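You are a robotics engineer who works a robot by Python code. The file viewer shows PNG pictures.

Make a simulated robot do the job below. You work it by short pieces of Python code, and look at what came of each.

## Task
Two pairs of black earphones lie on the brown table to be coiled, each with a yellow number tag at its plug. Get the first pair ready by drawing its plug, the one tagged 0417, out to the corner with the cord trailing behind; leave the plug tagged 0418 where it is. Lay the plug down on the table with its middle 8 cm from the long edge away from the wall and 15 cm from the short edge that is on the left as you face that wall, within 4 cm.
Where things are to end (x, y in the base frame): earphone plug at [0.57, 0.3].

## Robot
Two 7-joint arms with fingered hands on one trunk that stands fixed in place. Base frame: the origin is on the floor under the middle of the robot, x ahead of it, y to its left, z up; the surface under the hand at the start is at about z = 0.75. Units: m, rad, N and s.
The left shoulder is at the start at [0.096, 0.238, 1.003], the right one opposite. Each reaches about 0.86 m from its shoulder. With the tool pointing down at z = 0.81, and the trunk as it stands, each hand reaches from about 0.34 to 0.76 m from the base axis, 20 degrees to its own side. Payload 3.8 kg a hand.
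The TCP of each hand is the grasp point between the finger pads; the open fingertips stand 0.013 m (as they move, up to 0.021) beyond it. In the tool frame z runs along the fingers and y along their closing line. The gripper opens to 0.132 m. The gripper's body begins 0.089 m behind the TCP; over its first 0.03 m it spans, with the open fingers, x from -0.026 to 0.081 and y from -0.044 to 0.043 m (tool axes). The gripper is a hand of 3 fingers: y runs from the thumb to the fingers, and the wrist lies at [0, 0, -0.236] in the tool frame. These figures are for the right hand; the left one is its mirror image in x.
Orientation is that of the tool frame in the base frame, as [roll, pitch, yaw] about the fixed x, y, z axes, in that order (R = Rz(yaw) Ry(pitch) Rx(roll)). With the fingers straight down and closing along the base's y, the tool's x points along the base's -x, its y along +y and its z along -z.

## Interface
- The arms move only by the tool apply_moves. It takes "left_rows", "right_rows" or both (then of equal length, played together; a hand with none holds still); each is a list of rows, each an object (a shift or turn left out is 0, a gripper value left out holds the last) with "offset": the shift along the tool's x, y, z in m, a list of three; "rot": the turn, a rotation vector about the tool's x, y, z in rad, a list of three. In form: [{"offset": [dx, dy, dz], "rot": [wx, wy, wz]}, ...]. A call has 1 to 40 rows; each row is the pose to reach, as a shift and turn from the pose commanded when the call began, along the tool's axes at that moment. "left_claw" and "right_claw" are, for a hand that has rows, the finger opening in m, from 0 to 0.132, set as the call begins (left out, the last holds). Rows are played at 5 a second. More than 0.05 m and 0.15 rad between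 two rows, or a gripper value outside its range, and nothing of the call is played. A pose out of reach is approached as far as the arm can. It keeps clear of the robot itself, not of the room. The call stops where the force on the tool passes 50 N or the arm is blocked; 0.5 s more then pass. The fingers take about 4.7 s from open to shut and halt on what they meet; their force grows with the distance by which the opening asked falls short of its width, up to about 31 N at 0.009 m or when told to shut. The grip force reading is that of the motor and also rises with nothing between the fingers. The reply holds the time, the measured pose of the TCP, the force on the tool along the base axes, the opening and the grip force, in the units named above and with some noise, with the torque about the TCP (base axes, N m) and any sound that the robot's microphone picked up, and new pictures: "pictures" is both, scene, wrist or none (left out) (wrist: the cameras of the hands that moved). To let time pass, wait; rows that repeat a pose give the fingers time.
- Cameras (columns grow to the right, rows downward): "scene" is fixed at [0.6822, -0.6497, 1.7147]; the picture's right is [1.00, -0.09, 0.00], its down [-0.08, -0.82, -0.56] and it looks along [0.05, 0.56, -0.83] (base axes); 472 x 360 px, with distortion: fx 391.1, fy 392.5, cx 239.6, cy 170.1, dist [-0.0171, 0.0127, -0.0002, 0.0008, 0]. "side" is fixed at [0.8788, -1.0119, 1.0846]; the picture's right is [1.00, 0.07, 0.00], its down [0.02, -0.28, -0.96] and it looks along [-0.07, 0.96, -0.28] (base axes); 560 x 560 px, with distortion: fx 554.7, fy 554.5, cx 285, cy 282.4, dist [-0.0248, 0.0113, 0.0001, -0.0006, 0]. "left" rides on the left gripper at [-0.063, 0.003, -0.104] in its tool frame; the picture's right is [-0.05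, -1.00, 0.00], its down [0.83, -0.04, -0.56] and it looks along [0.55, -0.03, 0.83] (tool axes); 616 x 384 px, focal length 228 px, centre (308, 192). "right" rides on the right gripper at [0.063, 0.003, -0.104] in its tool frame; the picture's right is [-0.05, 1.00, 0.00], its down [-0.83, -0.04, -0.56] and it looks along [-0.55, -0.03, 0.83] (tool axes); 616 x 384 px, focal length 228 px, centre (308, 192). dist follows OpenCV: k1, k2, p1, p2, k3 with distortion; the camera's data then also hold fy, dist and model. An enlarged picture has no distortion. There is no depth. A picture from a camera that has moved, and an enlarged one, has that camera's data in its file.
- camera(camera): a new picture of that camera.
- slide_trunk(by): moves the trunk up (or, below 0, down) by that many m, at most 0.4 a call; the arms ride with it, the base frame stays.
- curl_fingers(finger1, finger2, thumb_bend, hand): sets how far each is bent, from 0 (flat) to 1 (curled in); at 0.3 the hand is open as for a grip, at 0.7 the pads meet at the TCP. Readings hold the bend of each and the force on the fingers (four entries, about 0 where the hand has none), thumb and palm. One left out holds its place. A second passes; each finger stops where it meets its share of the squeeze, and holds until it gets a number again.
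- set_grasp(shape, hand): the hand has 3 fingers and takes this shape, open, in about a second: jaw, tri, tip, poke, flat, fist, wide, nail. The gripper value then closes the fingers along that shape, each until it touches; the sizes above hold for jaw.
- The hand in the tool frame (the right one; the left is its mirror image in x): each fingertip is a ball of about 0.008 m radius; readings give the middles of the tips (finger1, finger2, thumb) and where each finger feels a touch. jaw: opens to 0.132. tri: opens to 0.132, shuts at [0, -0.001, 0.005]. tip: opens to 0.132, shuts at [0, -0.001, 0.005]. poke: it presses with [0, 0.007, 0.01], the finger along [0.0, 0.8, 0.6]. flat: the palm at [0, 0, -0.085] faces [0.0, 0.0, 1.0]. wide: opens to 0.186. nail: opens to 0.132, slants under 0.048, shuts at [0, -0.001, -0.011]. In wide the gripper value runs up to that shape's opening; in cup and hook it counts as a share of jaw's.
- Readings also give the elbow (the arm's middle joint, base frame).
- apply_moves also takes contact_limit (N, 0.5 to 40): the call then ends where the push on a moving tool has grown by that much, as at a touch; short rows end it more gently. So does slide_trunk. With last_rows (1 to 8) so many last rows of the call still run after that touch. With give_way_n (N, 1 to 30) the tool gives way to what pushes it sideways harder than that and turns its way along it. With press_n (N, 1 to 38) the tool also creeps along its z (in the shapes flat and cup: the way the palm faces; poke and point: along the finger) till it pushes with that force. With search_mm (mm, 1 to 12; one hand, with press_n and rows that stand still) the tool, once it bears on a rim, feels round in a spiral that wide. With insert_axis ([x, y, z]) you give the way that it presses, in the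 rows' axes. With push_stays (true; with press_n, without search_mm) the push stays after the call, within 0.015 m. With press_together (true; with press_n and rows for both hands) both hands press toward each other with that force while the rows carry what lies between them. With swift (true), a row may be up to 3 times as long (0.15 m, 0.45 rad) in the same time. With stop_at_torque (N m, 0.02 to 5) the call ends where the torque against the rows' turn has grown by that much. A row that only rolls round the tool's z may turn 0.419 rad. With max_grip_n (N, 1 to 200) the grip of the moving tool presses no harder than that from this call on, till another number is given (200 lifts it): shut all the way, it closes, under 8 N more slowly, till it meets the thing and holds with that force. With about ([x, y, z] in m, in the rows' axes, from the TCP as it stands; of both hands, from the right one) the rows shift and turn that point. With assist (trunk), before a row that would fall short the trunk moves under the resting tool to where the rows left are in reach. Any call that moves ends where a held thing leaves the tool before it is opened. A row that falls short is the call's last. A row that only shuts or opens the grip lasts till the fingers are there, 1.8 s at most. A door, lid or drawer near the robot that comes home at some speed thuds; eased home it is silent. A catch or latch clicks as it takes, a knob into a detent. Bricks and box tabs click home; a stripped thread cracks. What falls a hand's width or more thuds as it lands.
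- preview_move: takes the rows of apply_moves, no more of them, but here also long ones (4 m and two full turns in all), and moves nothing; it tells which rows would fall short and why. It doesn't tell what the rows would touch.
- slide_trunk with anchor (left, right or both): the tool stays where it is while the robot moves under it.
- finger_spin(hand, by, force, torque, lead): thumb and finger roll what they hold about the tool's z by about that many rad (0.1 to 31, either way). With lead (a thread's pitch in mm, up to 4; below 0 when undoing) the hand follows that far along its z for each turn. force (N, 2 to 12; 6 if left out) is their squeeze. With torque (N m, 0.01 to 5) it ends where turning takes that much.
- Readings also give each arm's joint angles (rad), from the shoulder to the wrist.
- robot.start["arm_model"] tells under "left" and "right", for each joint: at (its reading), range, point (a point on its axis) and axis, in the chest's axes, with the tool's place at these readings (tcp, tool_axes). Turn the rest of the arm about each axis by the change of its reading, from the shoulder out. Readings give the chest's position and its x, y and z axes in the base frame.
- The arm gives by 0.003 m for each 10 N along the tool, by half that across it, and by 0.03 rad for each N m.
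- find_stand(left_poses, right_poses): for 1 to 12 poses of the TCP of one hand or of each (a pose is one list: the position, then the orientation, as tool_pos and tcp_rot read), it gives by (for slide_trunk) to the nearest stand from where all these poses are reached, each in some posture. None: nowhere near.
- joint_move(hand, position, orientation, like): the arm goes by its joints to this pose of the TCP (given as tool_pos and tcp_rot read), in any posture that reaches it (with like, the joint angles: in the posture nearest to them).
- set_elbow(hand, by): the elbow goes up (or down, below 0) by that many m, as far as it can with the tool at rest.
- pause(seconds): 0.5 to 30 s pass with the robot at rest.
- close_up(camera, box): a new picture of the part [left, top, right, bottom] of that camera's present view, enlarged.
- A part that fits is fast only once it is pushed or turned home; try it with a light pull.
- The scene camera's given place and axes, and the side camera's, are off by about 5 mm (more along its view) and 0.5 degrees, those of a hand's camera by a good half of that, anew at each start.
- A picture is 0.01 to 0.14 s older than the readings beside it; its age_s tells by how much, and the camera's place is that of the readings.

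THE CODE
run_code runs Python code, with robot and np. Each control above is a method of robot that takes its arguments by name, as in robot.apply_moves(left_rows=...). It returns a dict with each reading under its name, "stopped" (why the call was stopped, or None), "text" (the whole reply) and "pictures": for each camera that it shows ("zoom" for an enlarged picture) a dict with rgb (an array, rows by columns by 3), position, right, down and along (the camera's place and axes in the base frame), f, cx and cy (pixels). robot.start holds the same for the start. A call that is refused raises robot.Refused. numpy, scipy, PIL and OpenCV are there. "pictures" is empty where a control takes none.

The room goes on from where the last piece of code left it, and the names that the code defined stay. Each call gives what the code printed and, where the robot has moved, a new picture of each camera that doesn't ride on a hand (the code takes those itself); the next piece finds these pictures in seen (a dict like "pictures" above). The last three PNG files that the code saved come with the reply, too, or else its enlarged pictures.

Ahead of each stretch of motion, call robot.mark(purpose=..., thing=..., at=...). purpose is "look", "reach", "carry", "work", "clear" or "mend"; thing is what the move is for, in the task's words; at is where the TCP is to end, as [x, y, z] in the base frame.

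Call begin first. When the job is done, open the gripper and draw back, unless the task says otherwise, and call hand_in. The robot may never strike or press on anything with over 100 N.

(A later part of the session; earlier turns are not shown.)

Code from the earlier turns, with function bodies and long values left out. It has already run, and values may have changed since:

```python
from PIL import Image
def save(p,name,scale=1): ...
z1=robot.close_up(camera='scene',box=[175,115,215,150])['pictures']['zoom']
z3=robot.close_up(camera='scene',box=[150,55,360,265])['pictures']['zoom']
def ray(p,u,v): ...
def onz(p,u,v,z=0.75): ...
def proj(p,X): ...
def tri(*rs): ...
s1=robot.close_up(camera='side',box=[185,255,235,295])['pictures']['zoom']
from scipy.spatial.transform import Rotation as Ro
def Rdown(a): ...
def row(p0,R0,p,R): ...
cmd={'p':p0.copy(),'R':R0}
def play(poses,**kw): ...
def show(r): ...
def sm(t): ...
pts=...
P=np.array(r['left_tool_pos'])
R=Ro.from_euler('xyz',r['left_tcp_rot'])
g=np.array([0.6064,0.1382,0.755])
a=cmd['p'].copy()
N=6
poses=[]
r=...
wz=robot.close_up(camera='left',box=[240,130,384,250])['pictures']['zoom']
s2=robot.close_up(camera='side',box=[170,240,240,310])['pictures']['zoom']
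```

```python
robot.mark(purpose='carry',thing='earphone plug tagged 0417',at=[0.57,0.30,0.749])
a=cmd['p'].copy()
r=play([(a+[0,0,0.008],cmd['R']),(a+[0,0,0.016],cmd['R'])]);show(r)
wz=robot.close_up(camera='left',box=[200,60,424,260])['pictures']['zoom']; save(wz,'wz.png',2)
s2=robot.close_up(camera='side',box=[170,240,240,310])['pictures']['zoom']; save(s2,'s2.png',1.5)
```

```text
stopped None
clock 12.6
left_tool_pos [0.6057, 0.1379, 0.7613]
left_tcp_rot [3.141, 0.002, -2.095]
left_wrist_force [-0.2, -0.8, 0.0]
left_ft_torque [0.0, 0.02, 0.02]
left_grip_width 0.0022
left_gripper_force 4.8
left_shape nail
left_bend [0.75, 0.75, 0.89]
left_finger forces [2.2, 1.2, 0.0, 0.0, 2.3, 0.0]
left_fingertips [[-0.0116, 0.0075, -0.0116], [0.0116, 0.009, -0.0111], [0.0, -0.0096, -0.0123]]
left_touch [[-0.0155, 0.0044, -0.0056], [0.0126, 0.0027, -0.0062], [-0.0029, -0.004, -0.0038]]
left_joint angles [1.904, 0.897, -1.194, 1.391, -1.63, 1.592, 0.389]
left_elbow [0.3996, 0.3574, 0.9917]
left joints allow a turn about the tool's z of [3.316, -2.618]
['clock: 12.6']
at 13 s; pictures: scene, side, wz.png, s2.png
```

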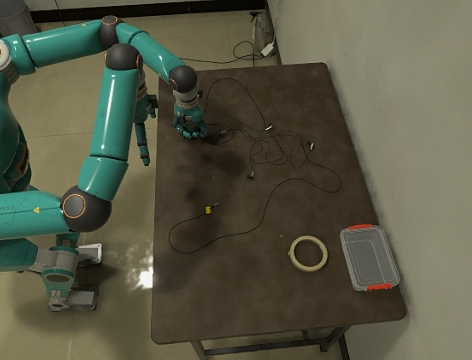

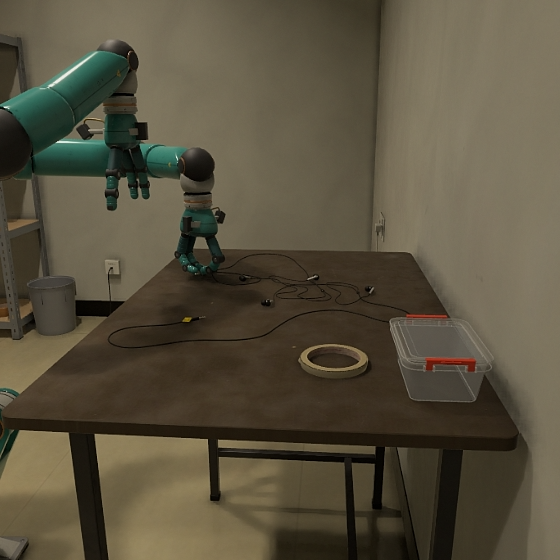

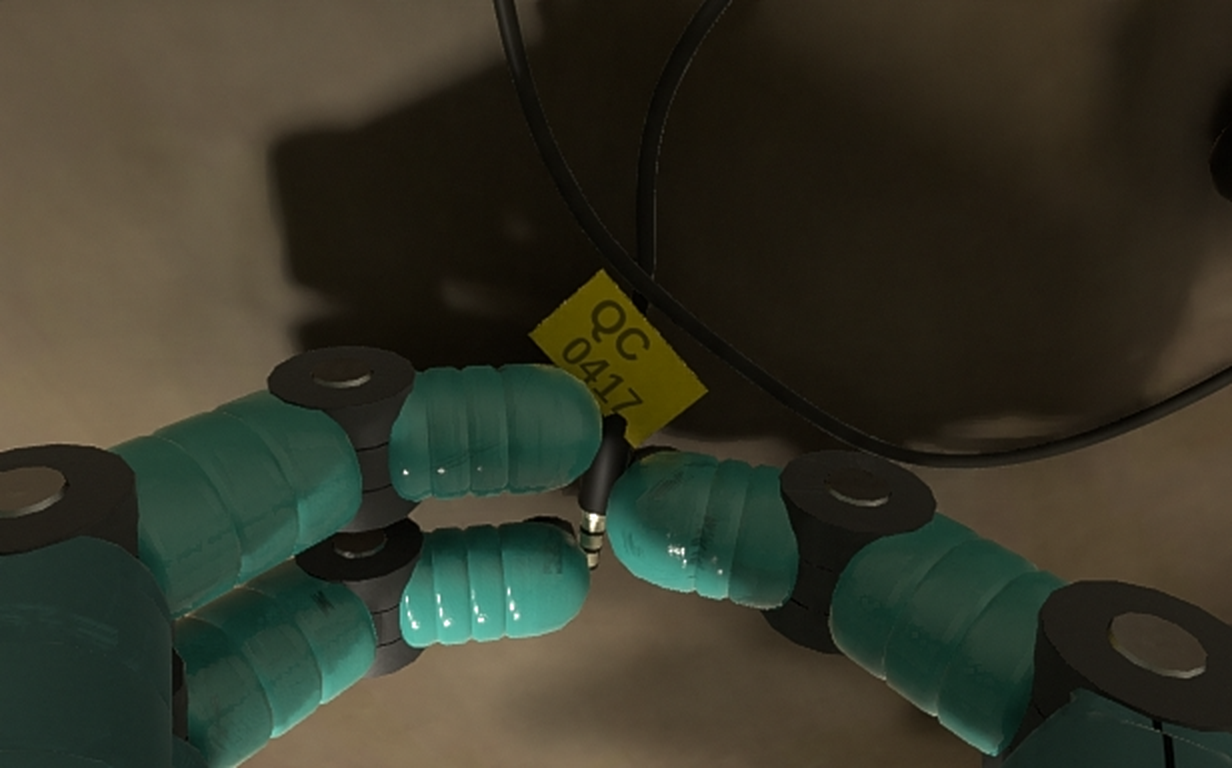

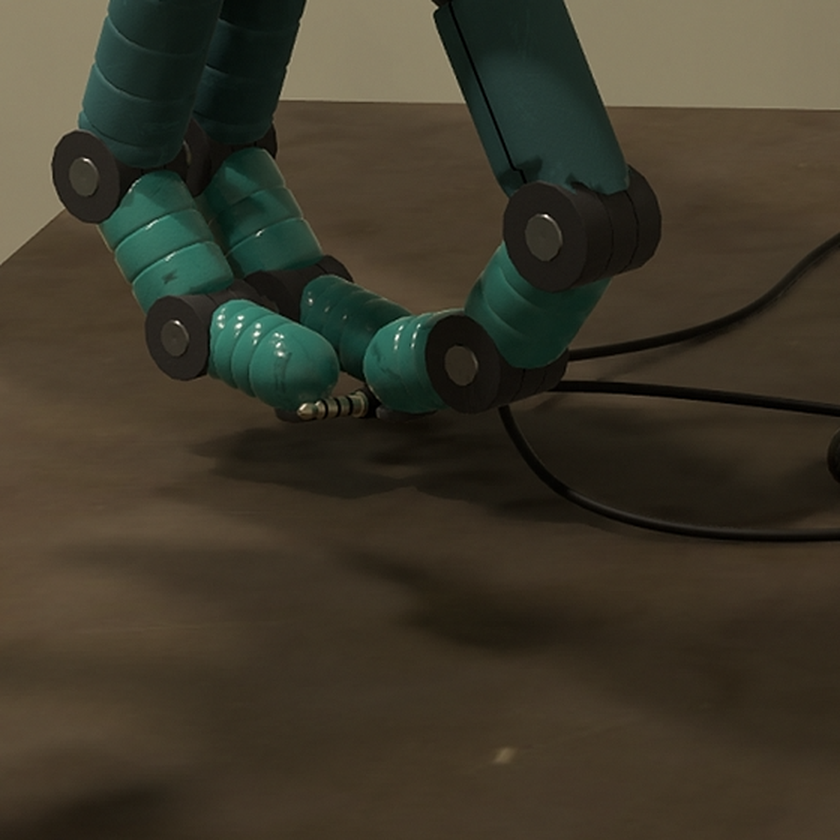

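```python
a=cmd['p'].copy()
B=np.array([a,[0.565,0.122,0.765],[0.572,0.21,0.766],[0.57,0.30,0.758]])
t=np.linspace(0,1,400)[:,None]
C=(1-t)**3*B[0]+3*t*(1-t)**2*B[1]+3*t*t*(1-t)*B[2]+t**3*B[3]
L=np.r_[0,np.cumsum(np.linalg.norm(np.diff(C,axis=0),axis=1))]
N=28;poses=[];angs=[]
for i in range(1,N+1):
    s=sm(i/N)
    p=np.array([np.interp(s*L[-1],L,C[:,k]) for k in range(3)])
    ang=60-118*(1-(1-s)**1.8);angs.append(ang)
    poses.append((p,Rdown(ang)))
print(L[-1],np.abs(np.diff(angs)).max())
pv=robot.preview_move(left_rows=[row(cmd['p'],cmd['R'],p,R) for p,R in poses]);print(pv['text'])
if 'every row is in reach' in pv['text']:
    r=play(poses,pictures='wrist');show(r)
    save(r['pictures']['left'],'w1.png',2)
    s2=robot.close_up(camera='side',box=[160,210,290,310])['pictures']['zoom']; save(s2,'s2.png',1.5)
    z6=robot.close_up(camera='scene',box=[150,55,330,190])['pictures']['zoom']; save(z6,'z6.png',2)
```

```text
0.18266425169180603 7.94944006351259
every row is in reach
left fingertips at the last pose, as now bent (base frame): [[0.584, 0.294, 0.766], [0.571, 0.314, 0.766], [0.562, 0.294, 0.767]]
stopped None
clock 18.4
left_tool_pos [0.5712, 0.2997, 0.7545]
left_tcp_rot [3.14, 0.004, 2.135]
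left_wrist_force [-0.1, 0.1, -0.2]
left_ft_torque [0.0, -0.01, -0.05]
left_grip_width 0.0
left_gripper_force 5.1
left_shape nail
left_bend [0.75, 0.75, 0.88]
left_finger forces [2.9, 1.0, 0.0, 0.1, 3.5, 0.0]
left_fingertips [[-0.0122, 0.0063, -0.0116], [0.0119, 0.0075, -0.0109], [0.0, -0.0096, -0.0123]]
left_touch [[-0.0105, 0.002, -0.0049], [0.0159, 0.0021, -0.0036], [-0.0028, -0.0041, -0.0049]]
left_joint angles [1.735, 1.307, -1.15, 1.599, -1.567, 1.506, -1.878]
left_elbow [0.3225, 0.4701, 1.0093]
left joints allow a turn about the tool's z of [1.047, -4.887]
['clock: 18.4']
at 18 s; pictures: scene, side, w1.png, s2.png, z6.png
```

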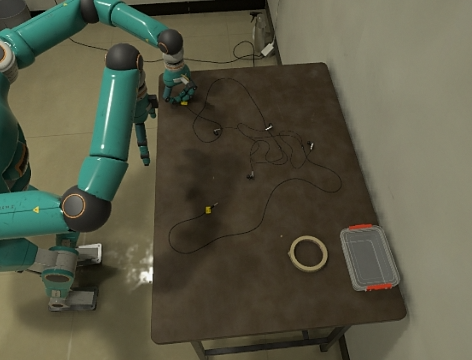

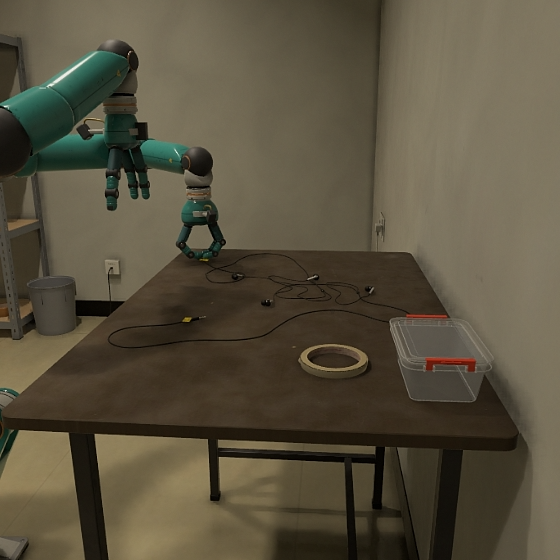

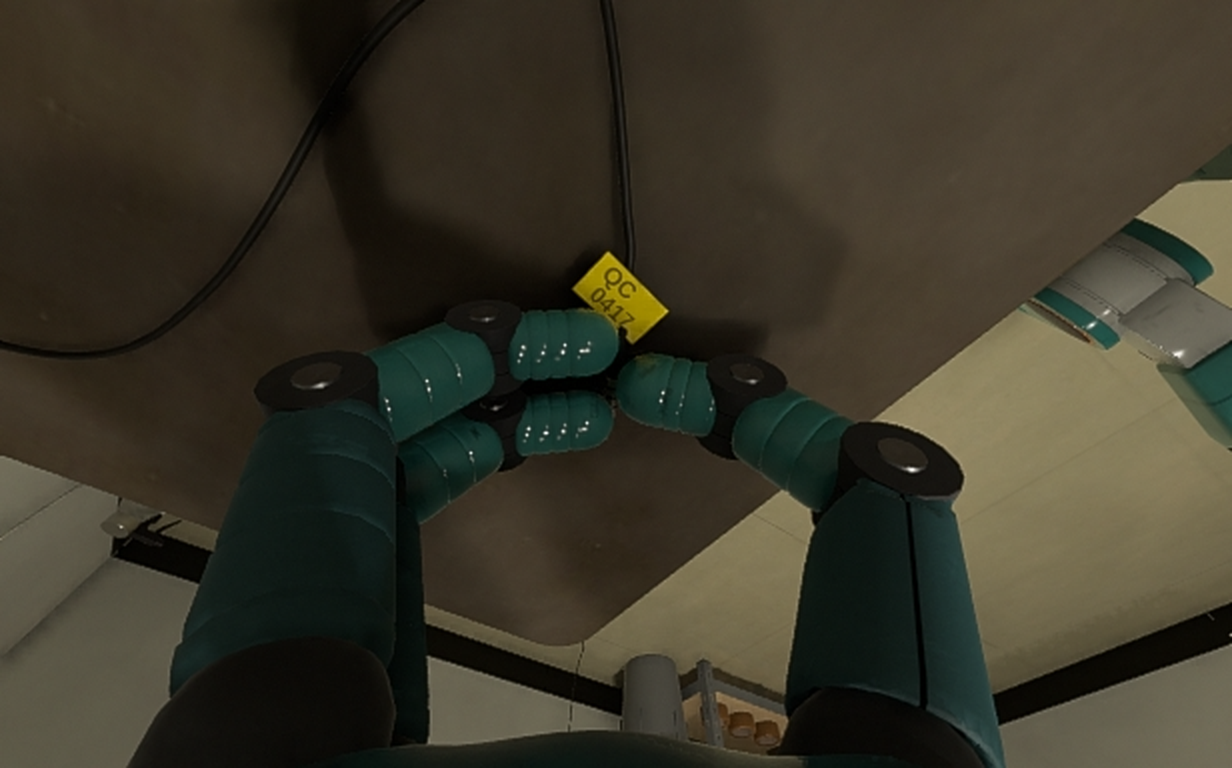

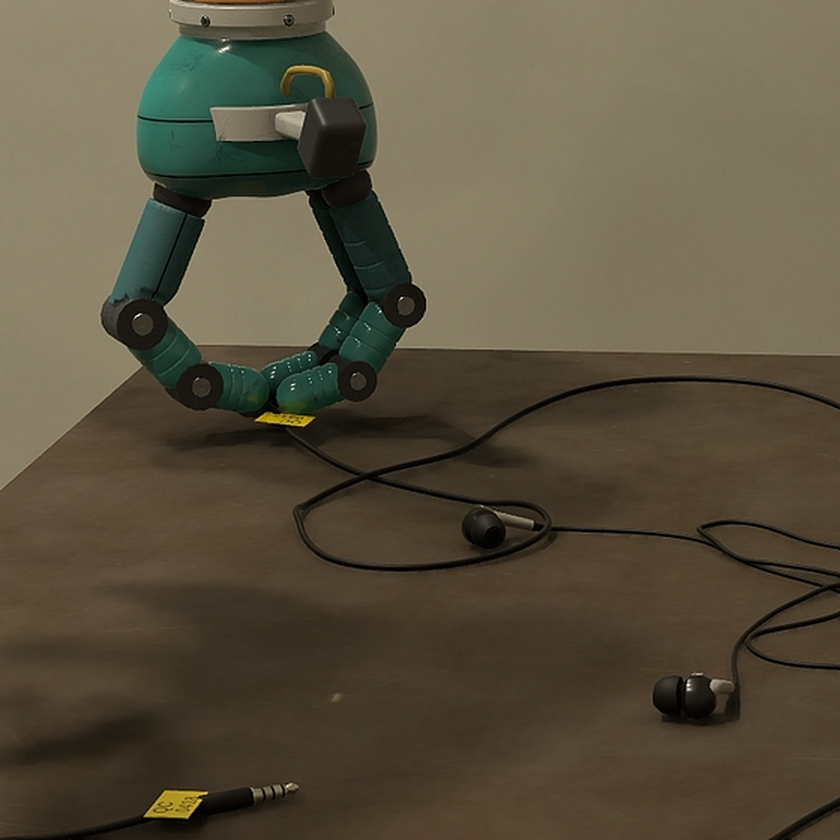

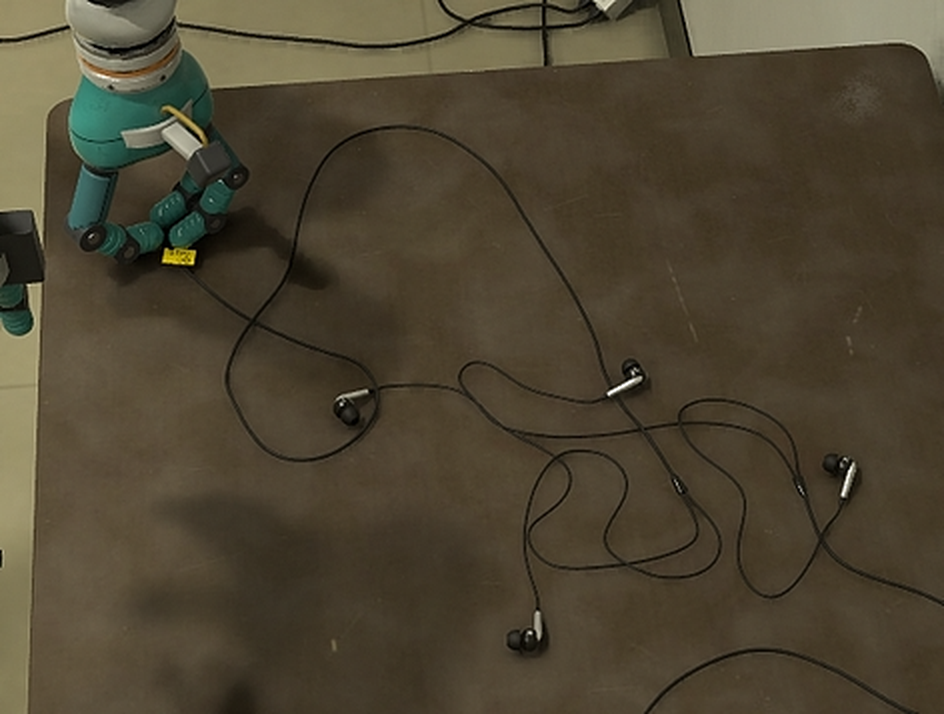

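```python
a=cmd['p'].copy()
r=play([(a-[0,0,d],cmd['R']) for d in (0.003,0.005,0.0065)],contact_limit=2.5);show(r)
robot.mark(purpose='clear',thing='earphone plug tagged 0417',at=[0.50,0.35,0.92])
r=play([(cmd['p'],cmd['R'])],left_claw=0.028);show(r)
wz=robot.close_up(camera='left',box=[200,60,424,260])['pictures']['zoom']; save(wz,'wz.png',2)
s2=robot.close_up(camera='side',box=[170,225,240,295])['pictures']['zoom']; save(s2,'s2.png',1.5)
```

```text
stopped stopped in row 3 (left hand): the force on the tool changed by as much as was asked; the commanded pose now lies on the row's line, as far along as the tool got
clock 19.9
left_tool_pos [0.5692, 0.2996, 0.75]
left_tcp_rot [3.14, 0.004, 2.135]
left_wrist_force [0.0, 0.1, 0.3]
left_ft_torque [-0.02, -0.01, 0.0]
left_grip_width 0.0006
left_gripper_force 5.2
left_shape nail
left_bend [0.75, 0.75, 0.88]
left_finger forces [3.5, 1.6, 0.0, 0.0, 5.0, 0.0]
left_fingertips [[-0.0122, 0.0063, -0.0116], [0.0119, 0.0075, -0.0109], [0.0, -0.0096, -0.0123]]
left_touch [[-0.01, 0.0024, -0.0052], [0.0162, 0.0001, -0.004], [-0.0027, -0.0044, -0.005]]
left_joint angles [1.724, 1.304, -1.152, 1.597, -1.574, 1.496, -1.878]
left_elbow [0.3246, 0.4725, 1.0045]
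left joints allow a turn about the tool's z of [1.047, -4.887]
['clock: 19.9', "stopped in row 3 (left hand): the force on the tool changed by as much as was asked; the commanded pose now lies on the row's line, as far along as the tool got"]
stopped None
clock 21.2
left_tool_pos [0.5693, 0.2996, 0.7498]
left_tcp_rot [3.14, 0.004, 2.135]
left_wrist_force [1.1, 0.3, 1.2]
left_mean force [0.09, 0.13, 0.35]
left_ft_torque [-0.02, -0.01, 0.02]
left_grip_width 0.0275
left_gripper_force 0.1
left_shape nail
left_bend [0.67, 0.67, 0.5]
left_finger forces [0.0, 0.0, 0.1, 0.0, 0.0, 0.1]
left_fingertips [[-0.0123, 0.0212, -0.0112], [0.0121, 0.0219, -0.0114], [0.0004, -0.0229, -0.0118]]
left_joint angles [1.724, 1.304, -1.154, 1.597, -1.574, 1.496, -1.878]
left_elbow [0.3246, 0.4725, 1.0045]
left joints allow a turn about the tool's z of [1.047, -4.887]
['clock: 21.2']
at 21 s; pictures: scene, side, wz.png, s2.png
```

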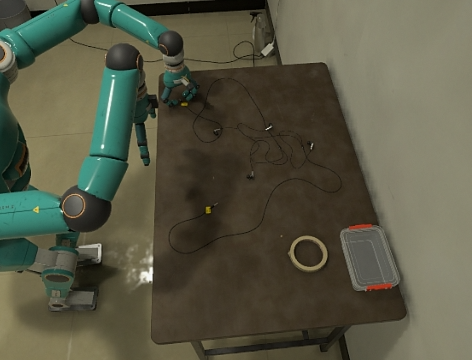

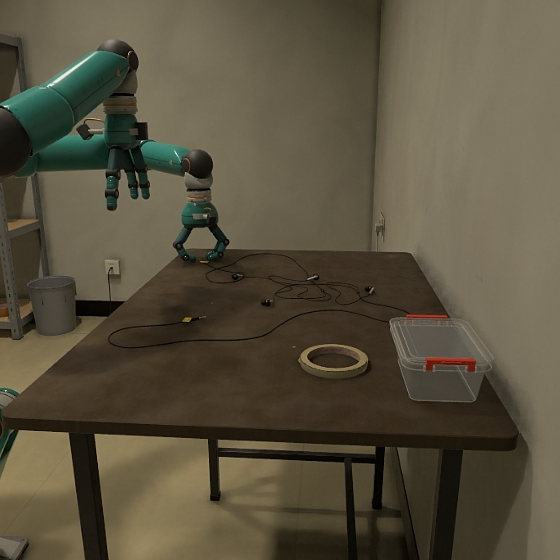

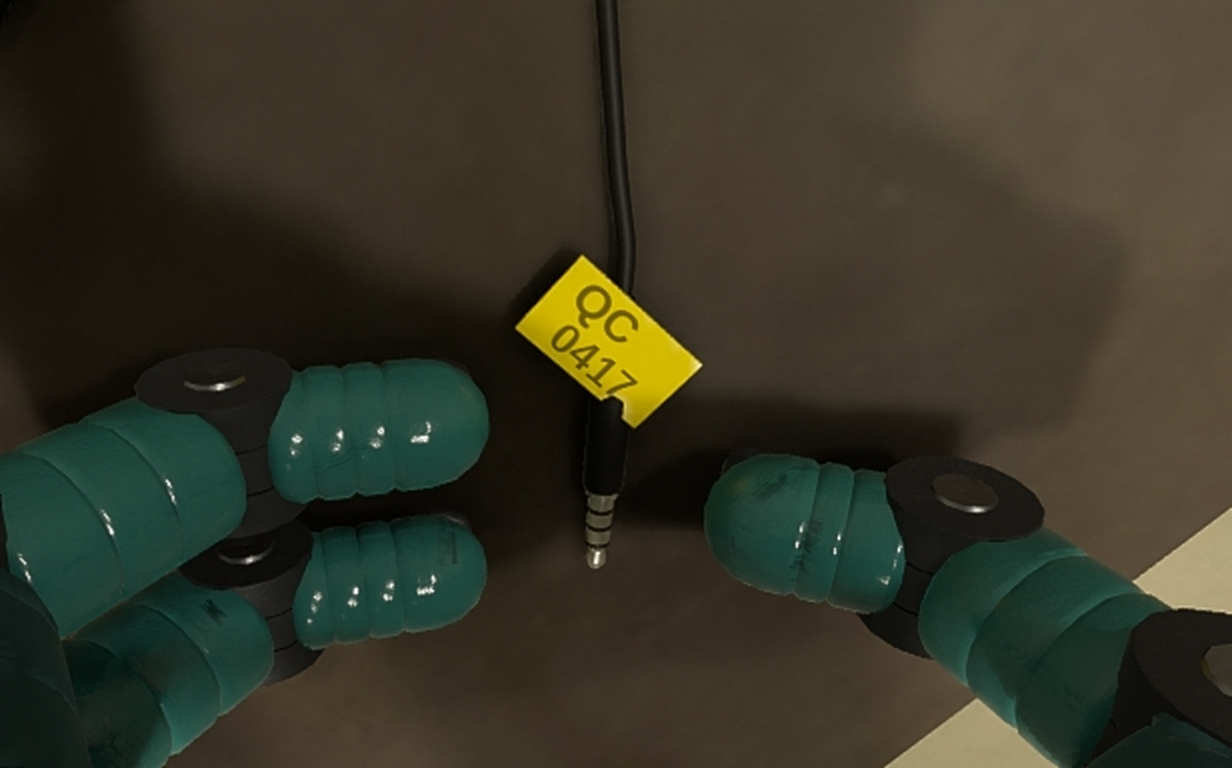

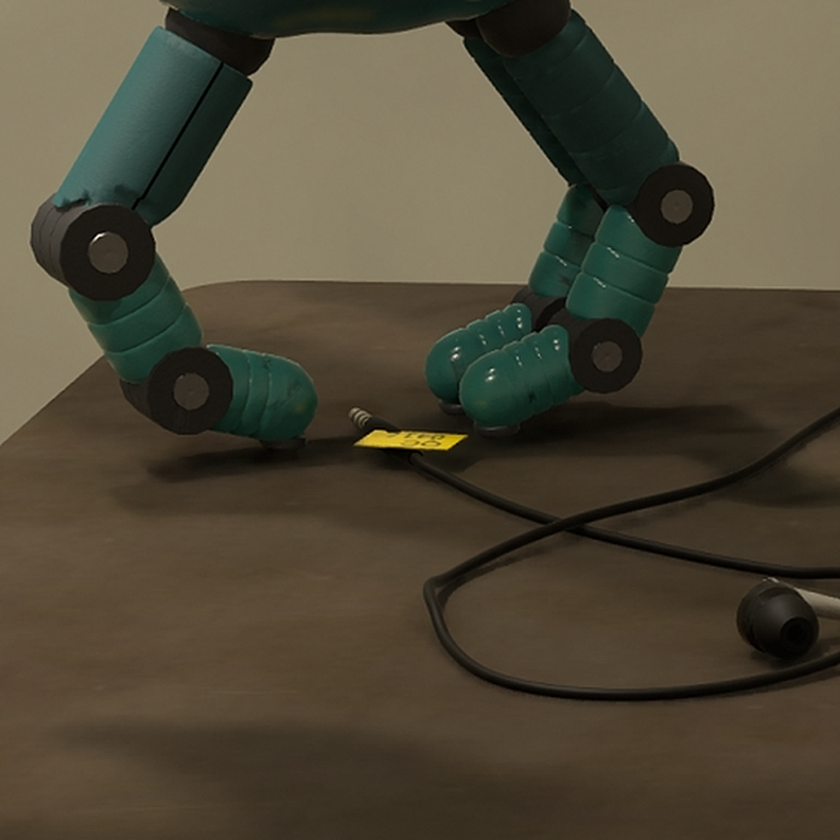

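```python
print('wrist: plug middle',onz(wz,605/2,462/2,0.752))
robot.mark(purpose='clear',thing='earphone plug tagged 0417',at=[0.50,0.35,0.92])
a=cmd['p'].copy();e=np.array([0.50,0.35,0.92]);c=a+[0,0,0.12];N=12
poses=[]
for i in range(1,N+1):
    s=np.sin(np.pi/2*i/N)**1.3
    poses.append(((1-s)**2*a+2*s*(1-s)*c+s*s*e,cmd['R']))
r=play(poses,left_claw=0.08);show(r)
f1=robot.close_up(camera='scene',box=[163,83,203,118])['pictures']['zoom']; save(f1,'f1.png')
f2=robot.close_up(camera='scene',box=[190,190,230,225])['pictures']['zoom']; save(f2,'f2.png')
f3=robot.close_up(camera='scene',box=[150,55,360,265])['pictures']['zoom']
Image.fromarray(np.hstack([z3['rgb'],f3['rgb']])).resize((1888,714),Image.LANCZOS).save('f3.png')
```

```text
wrist: plug middle [0.57227218 0.29748076 0.752     ]
stopped None
clock 23.9
left_tool_pos [0.5024, 0.3505, 0.9201]
left_tcp_rot [3.14, 0.006, 2.133]
left_wrist_force [-0.7, 0.3, 0.7]
left_ft_torque [-0.01, 0.01, -0.04]
left_grip_width 0.0791
left_gripper_force 0.1
left_shape nail
left_bend [0.46, 0.46, 0.47]
left_finger forces [0.0, 0.0, 0.1, 0.1, 0.0, 0.1]
left_fingertips [[-0.0125, 0.0477, 0.0048], [0.0118, 0.0483, 0.0051], [0.0001, -0.0497, 0.0047]]
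left_joint angles [1.899, 1.59, -0.974, 1.761, -1.337, 1.812, -1.897]
left_elbow [0.2584, 0.5081, 1.0781]
left joints allow a turn about the tool's z of [1.047, -4.887]
['clock: 23.9']
at 24 s; pictures: scene, side, f1.png, f2.png, f3.png
```

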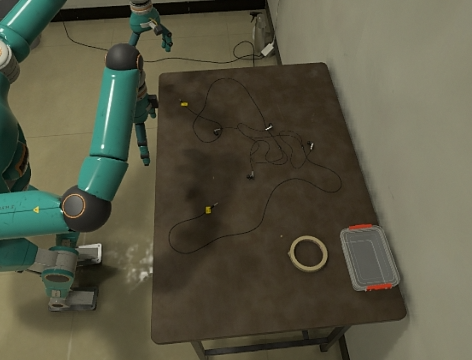

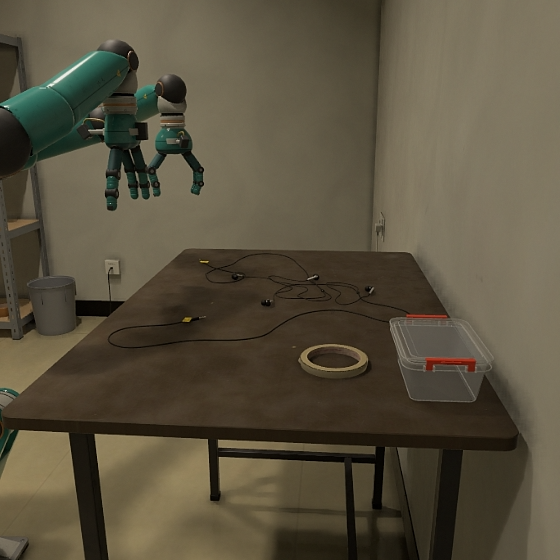

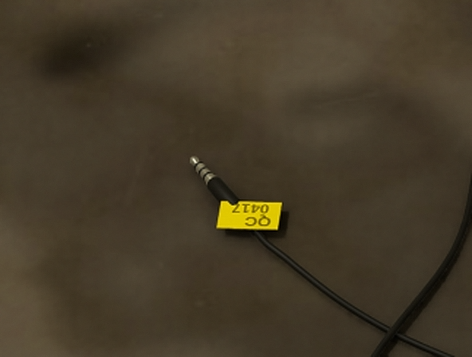

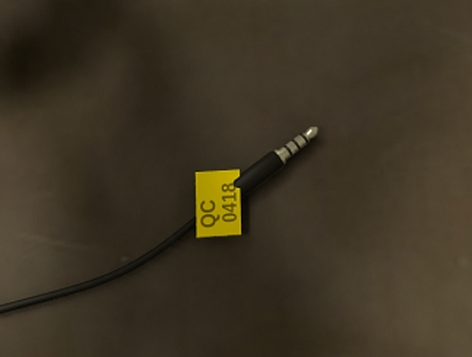

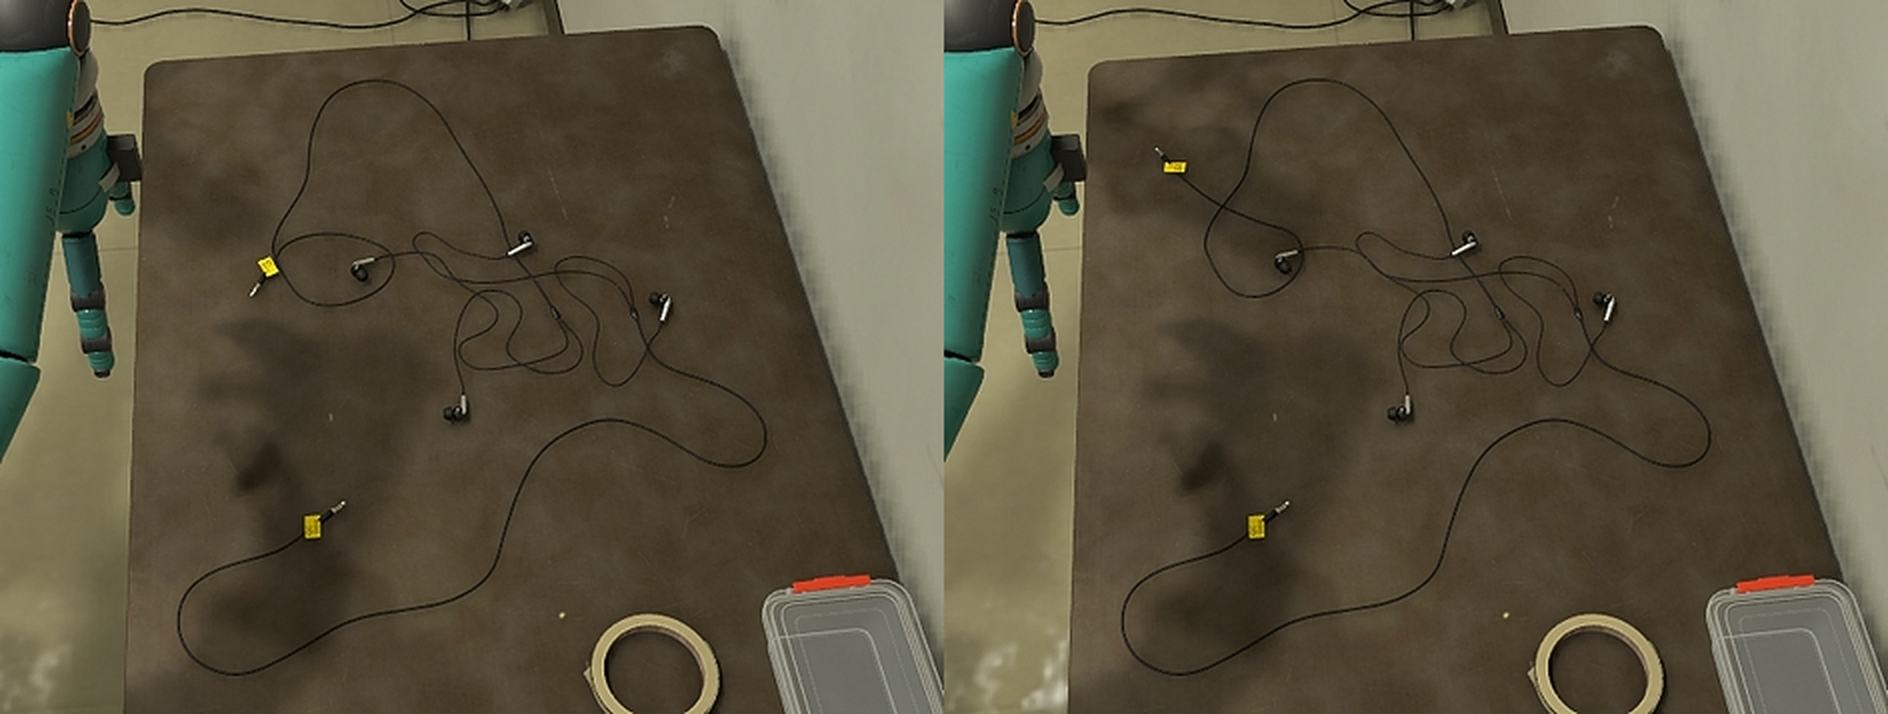

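```python
m=onz(f1,218,187,0.752);print(m,'from long edge',m[0]-0.493,'from short edge',0.4565-m[1])
```

```text
[0.57167948 0.30571927 0.752     ] from long edge 0.0786794836516741 from short edge 0.15078073071753972
at 24 s; pictures: none, as the robot has not moved
```

Request:
hand_in()

```text
Handed in.
```

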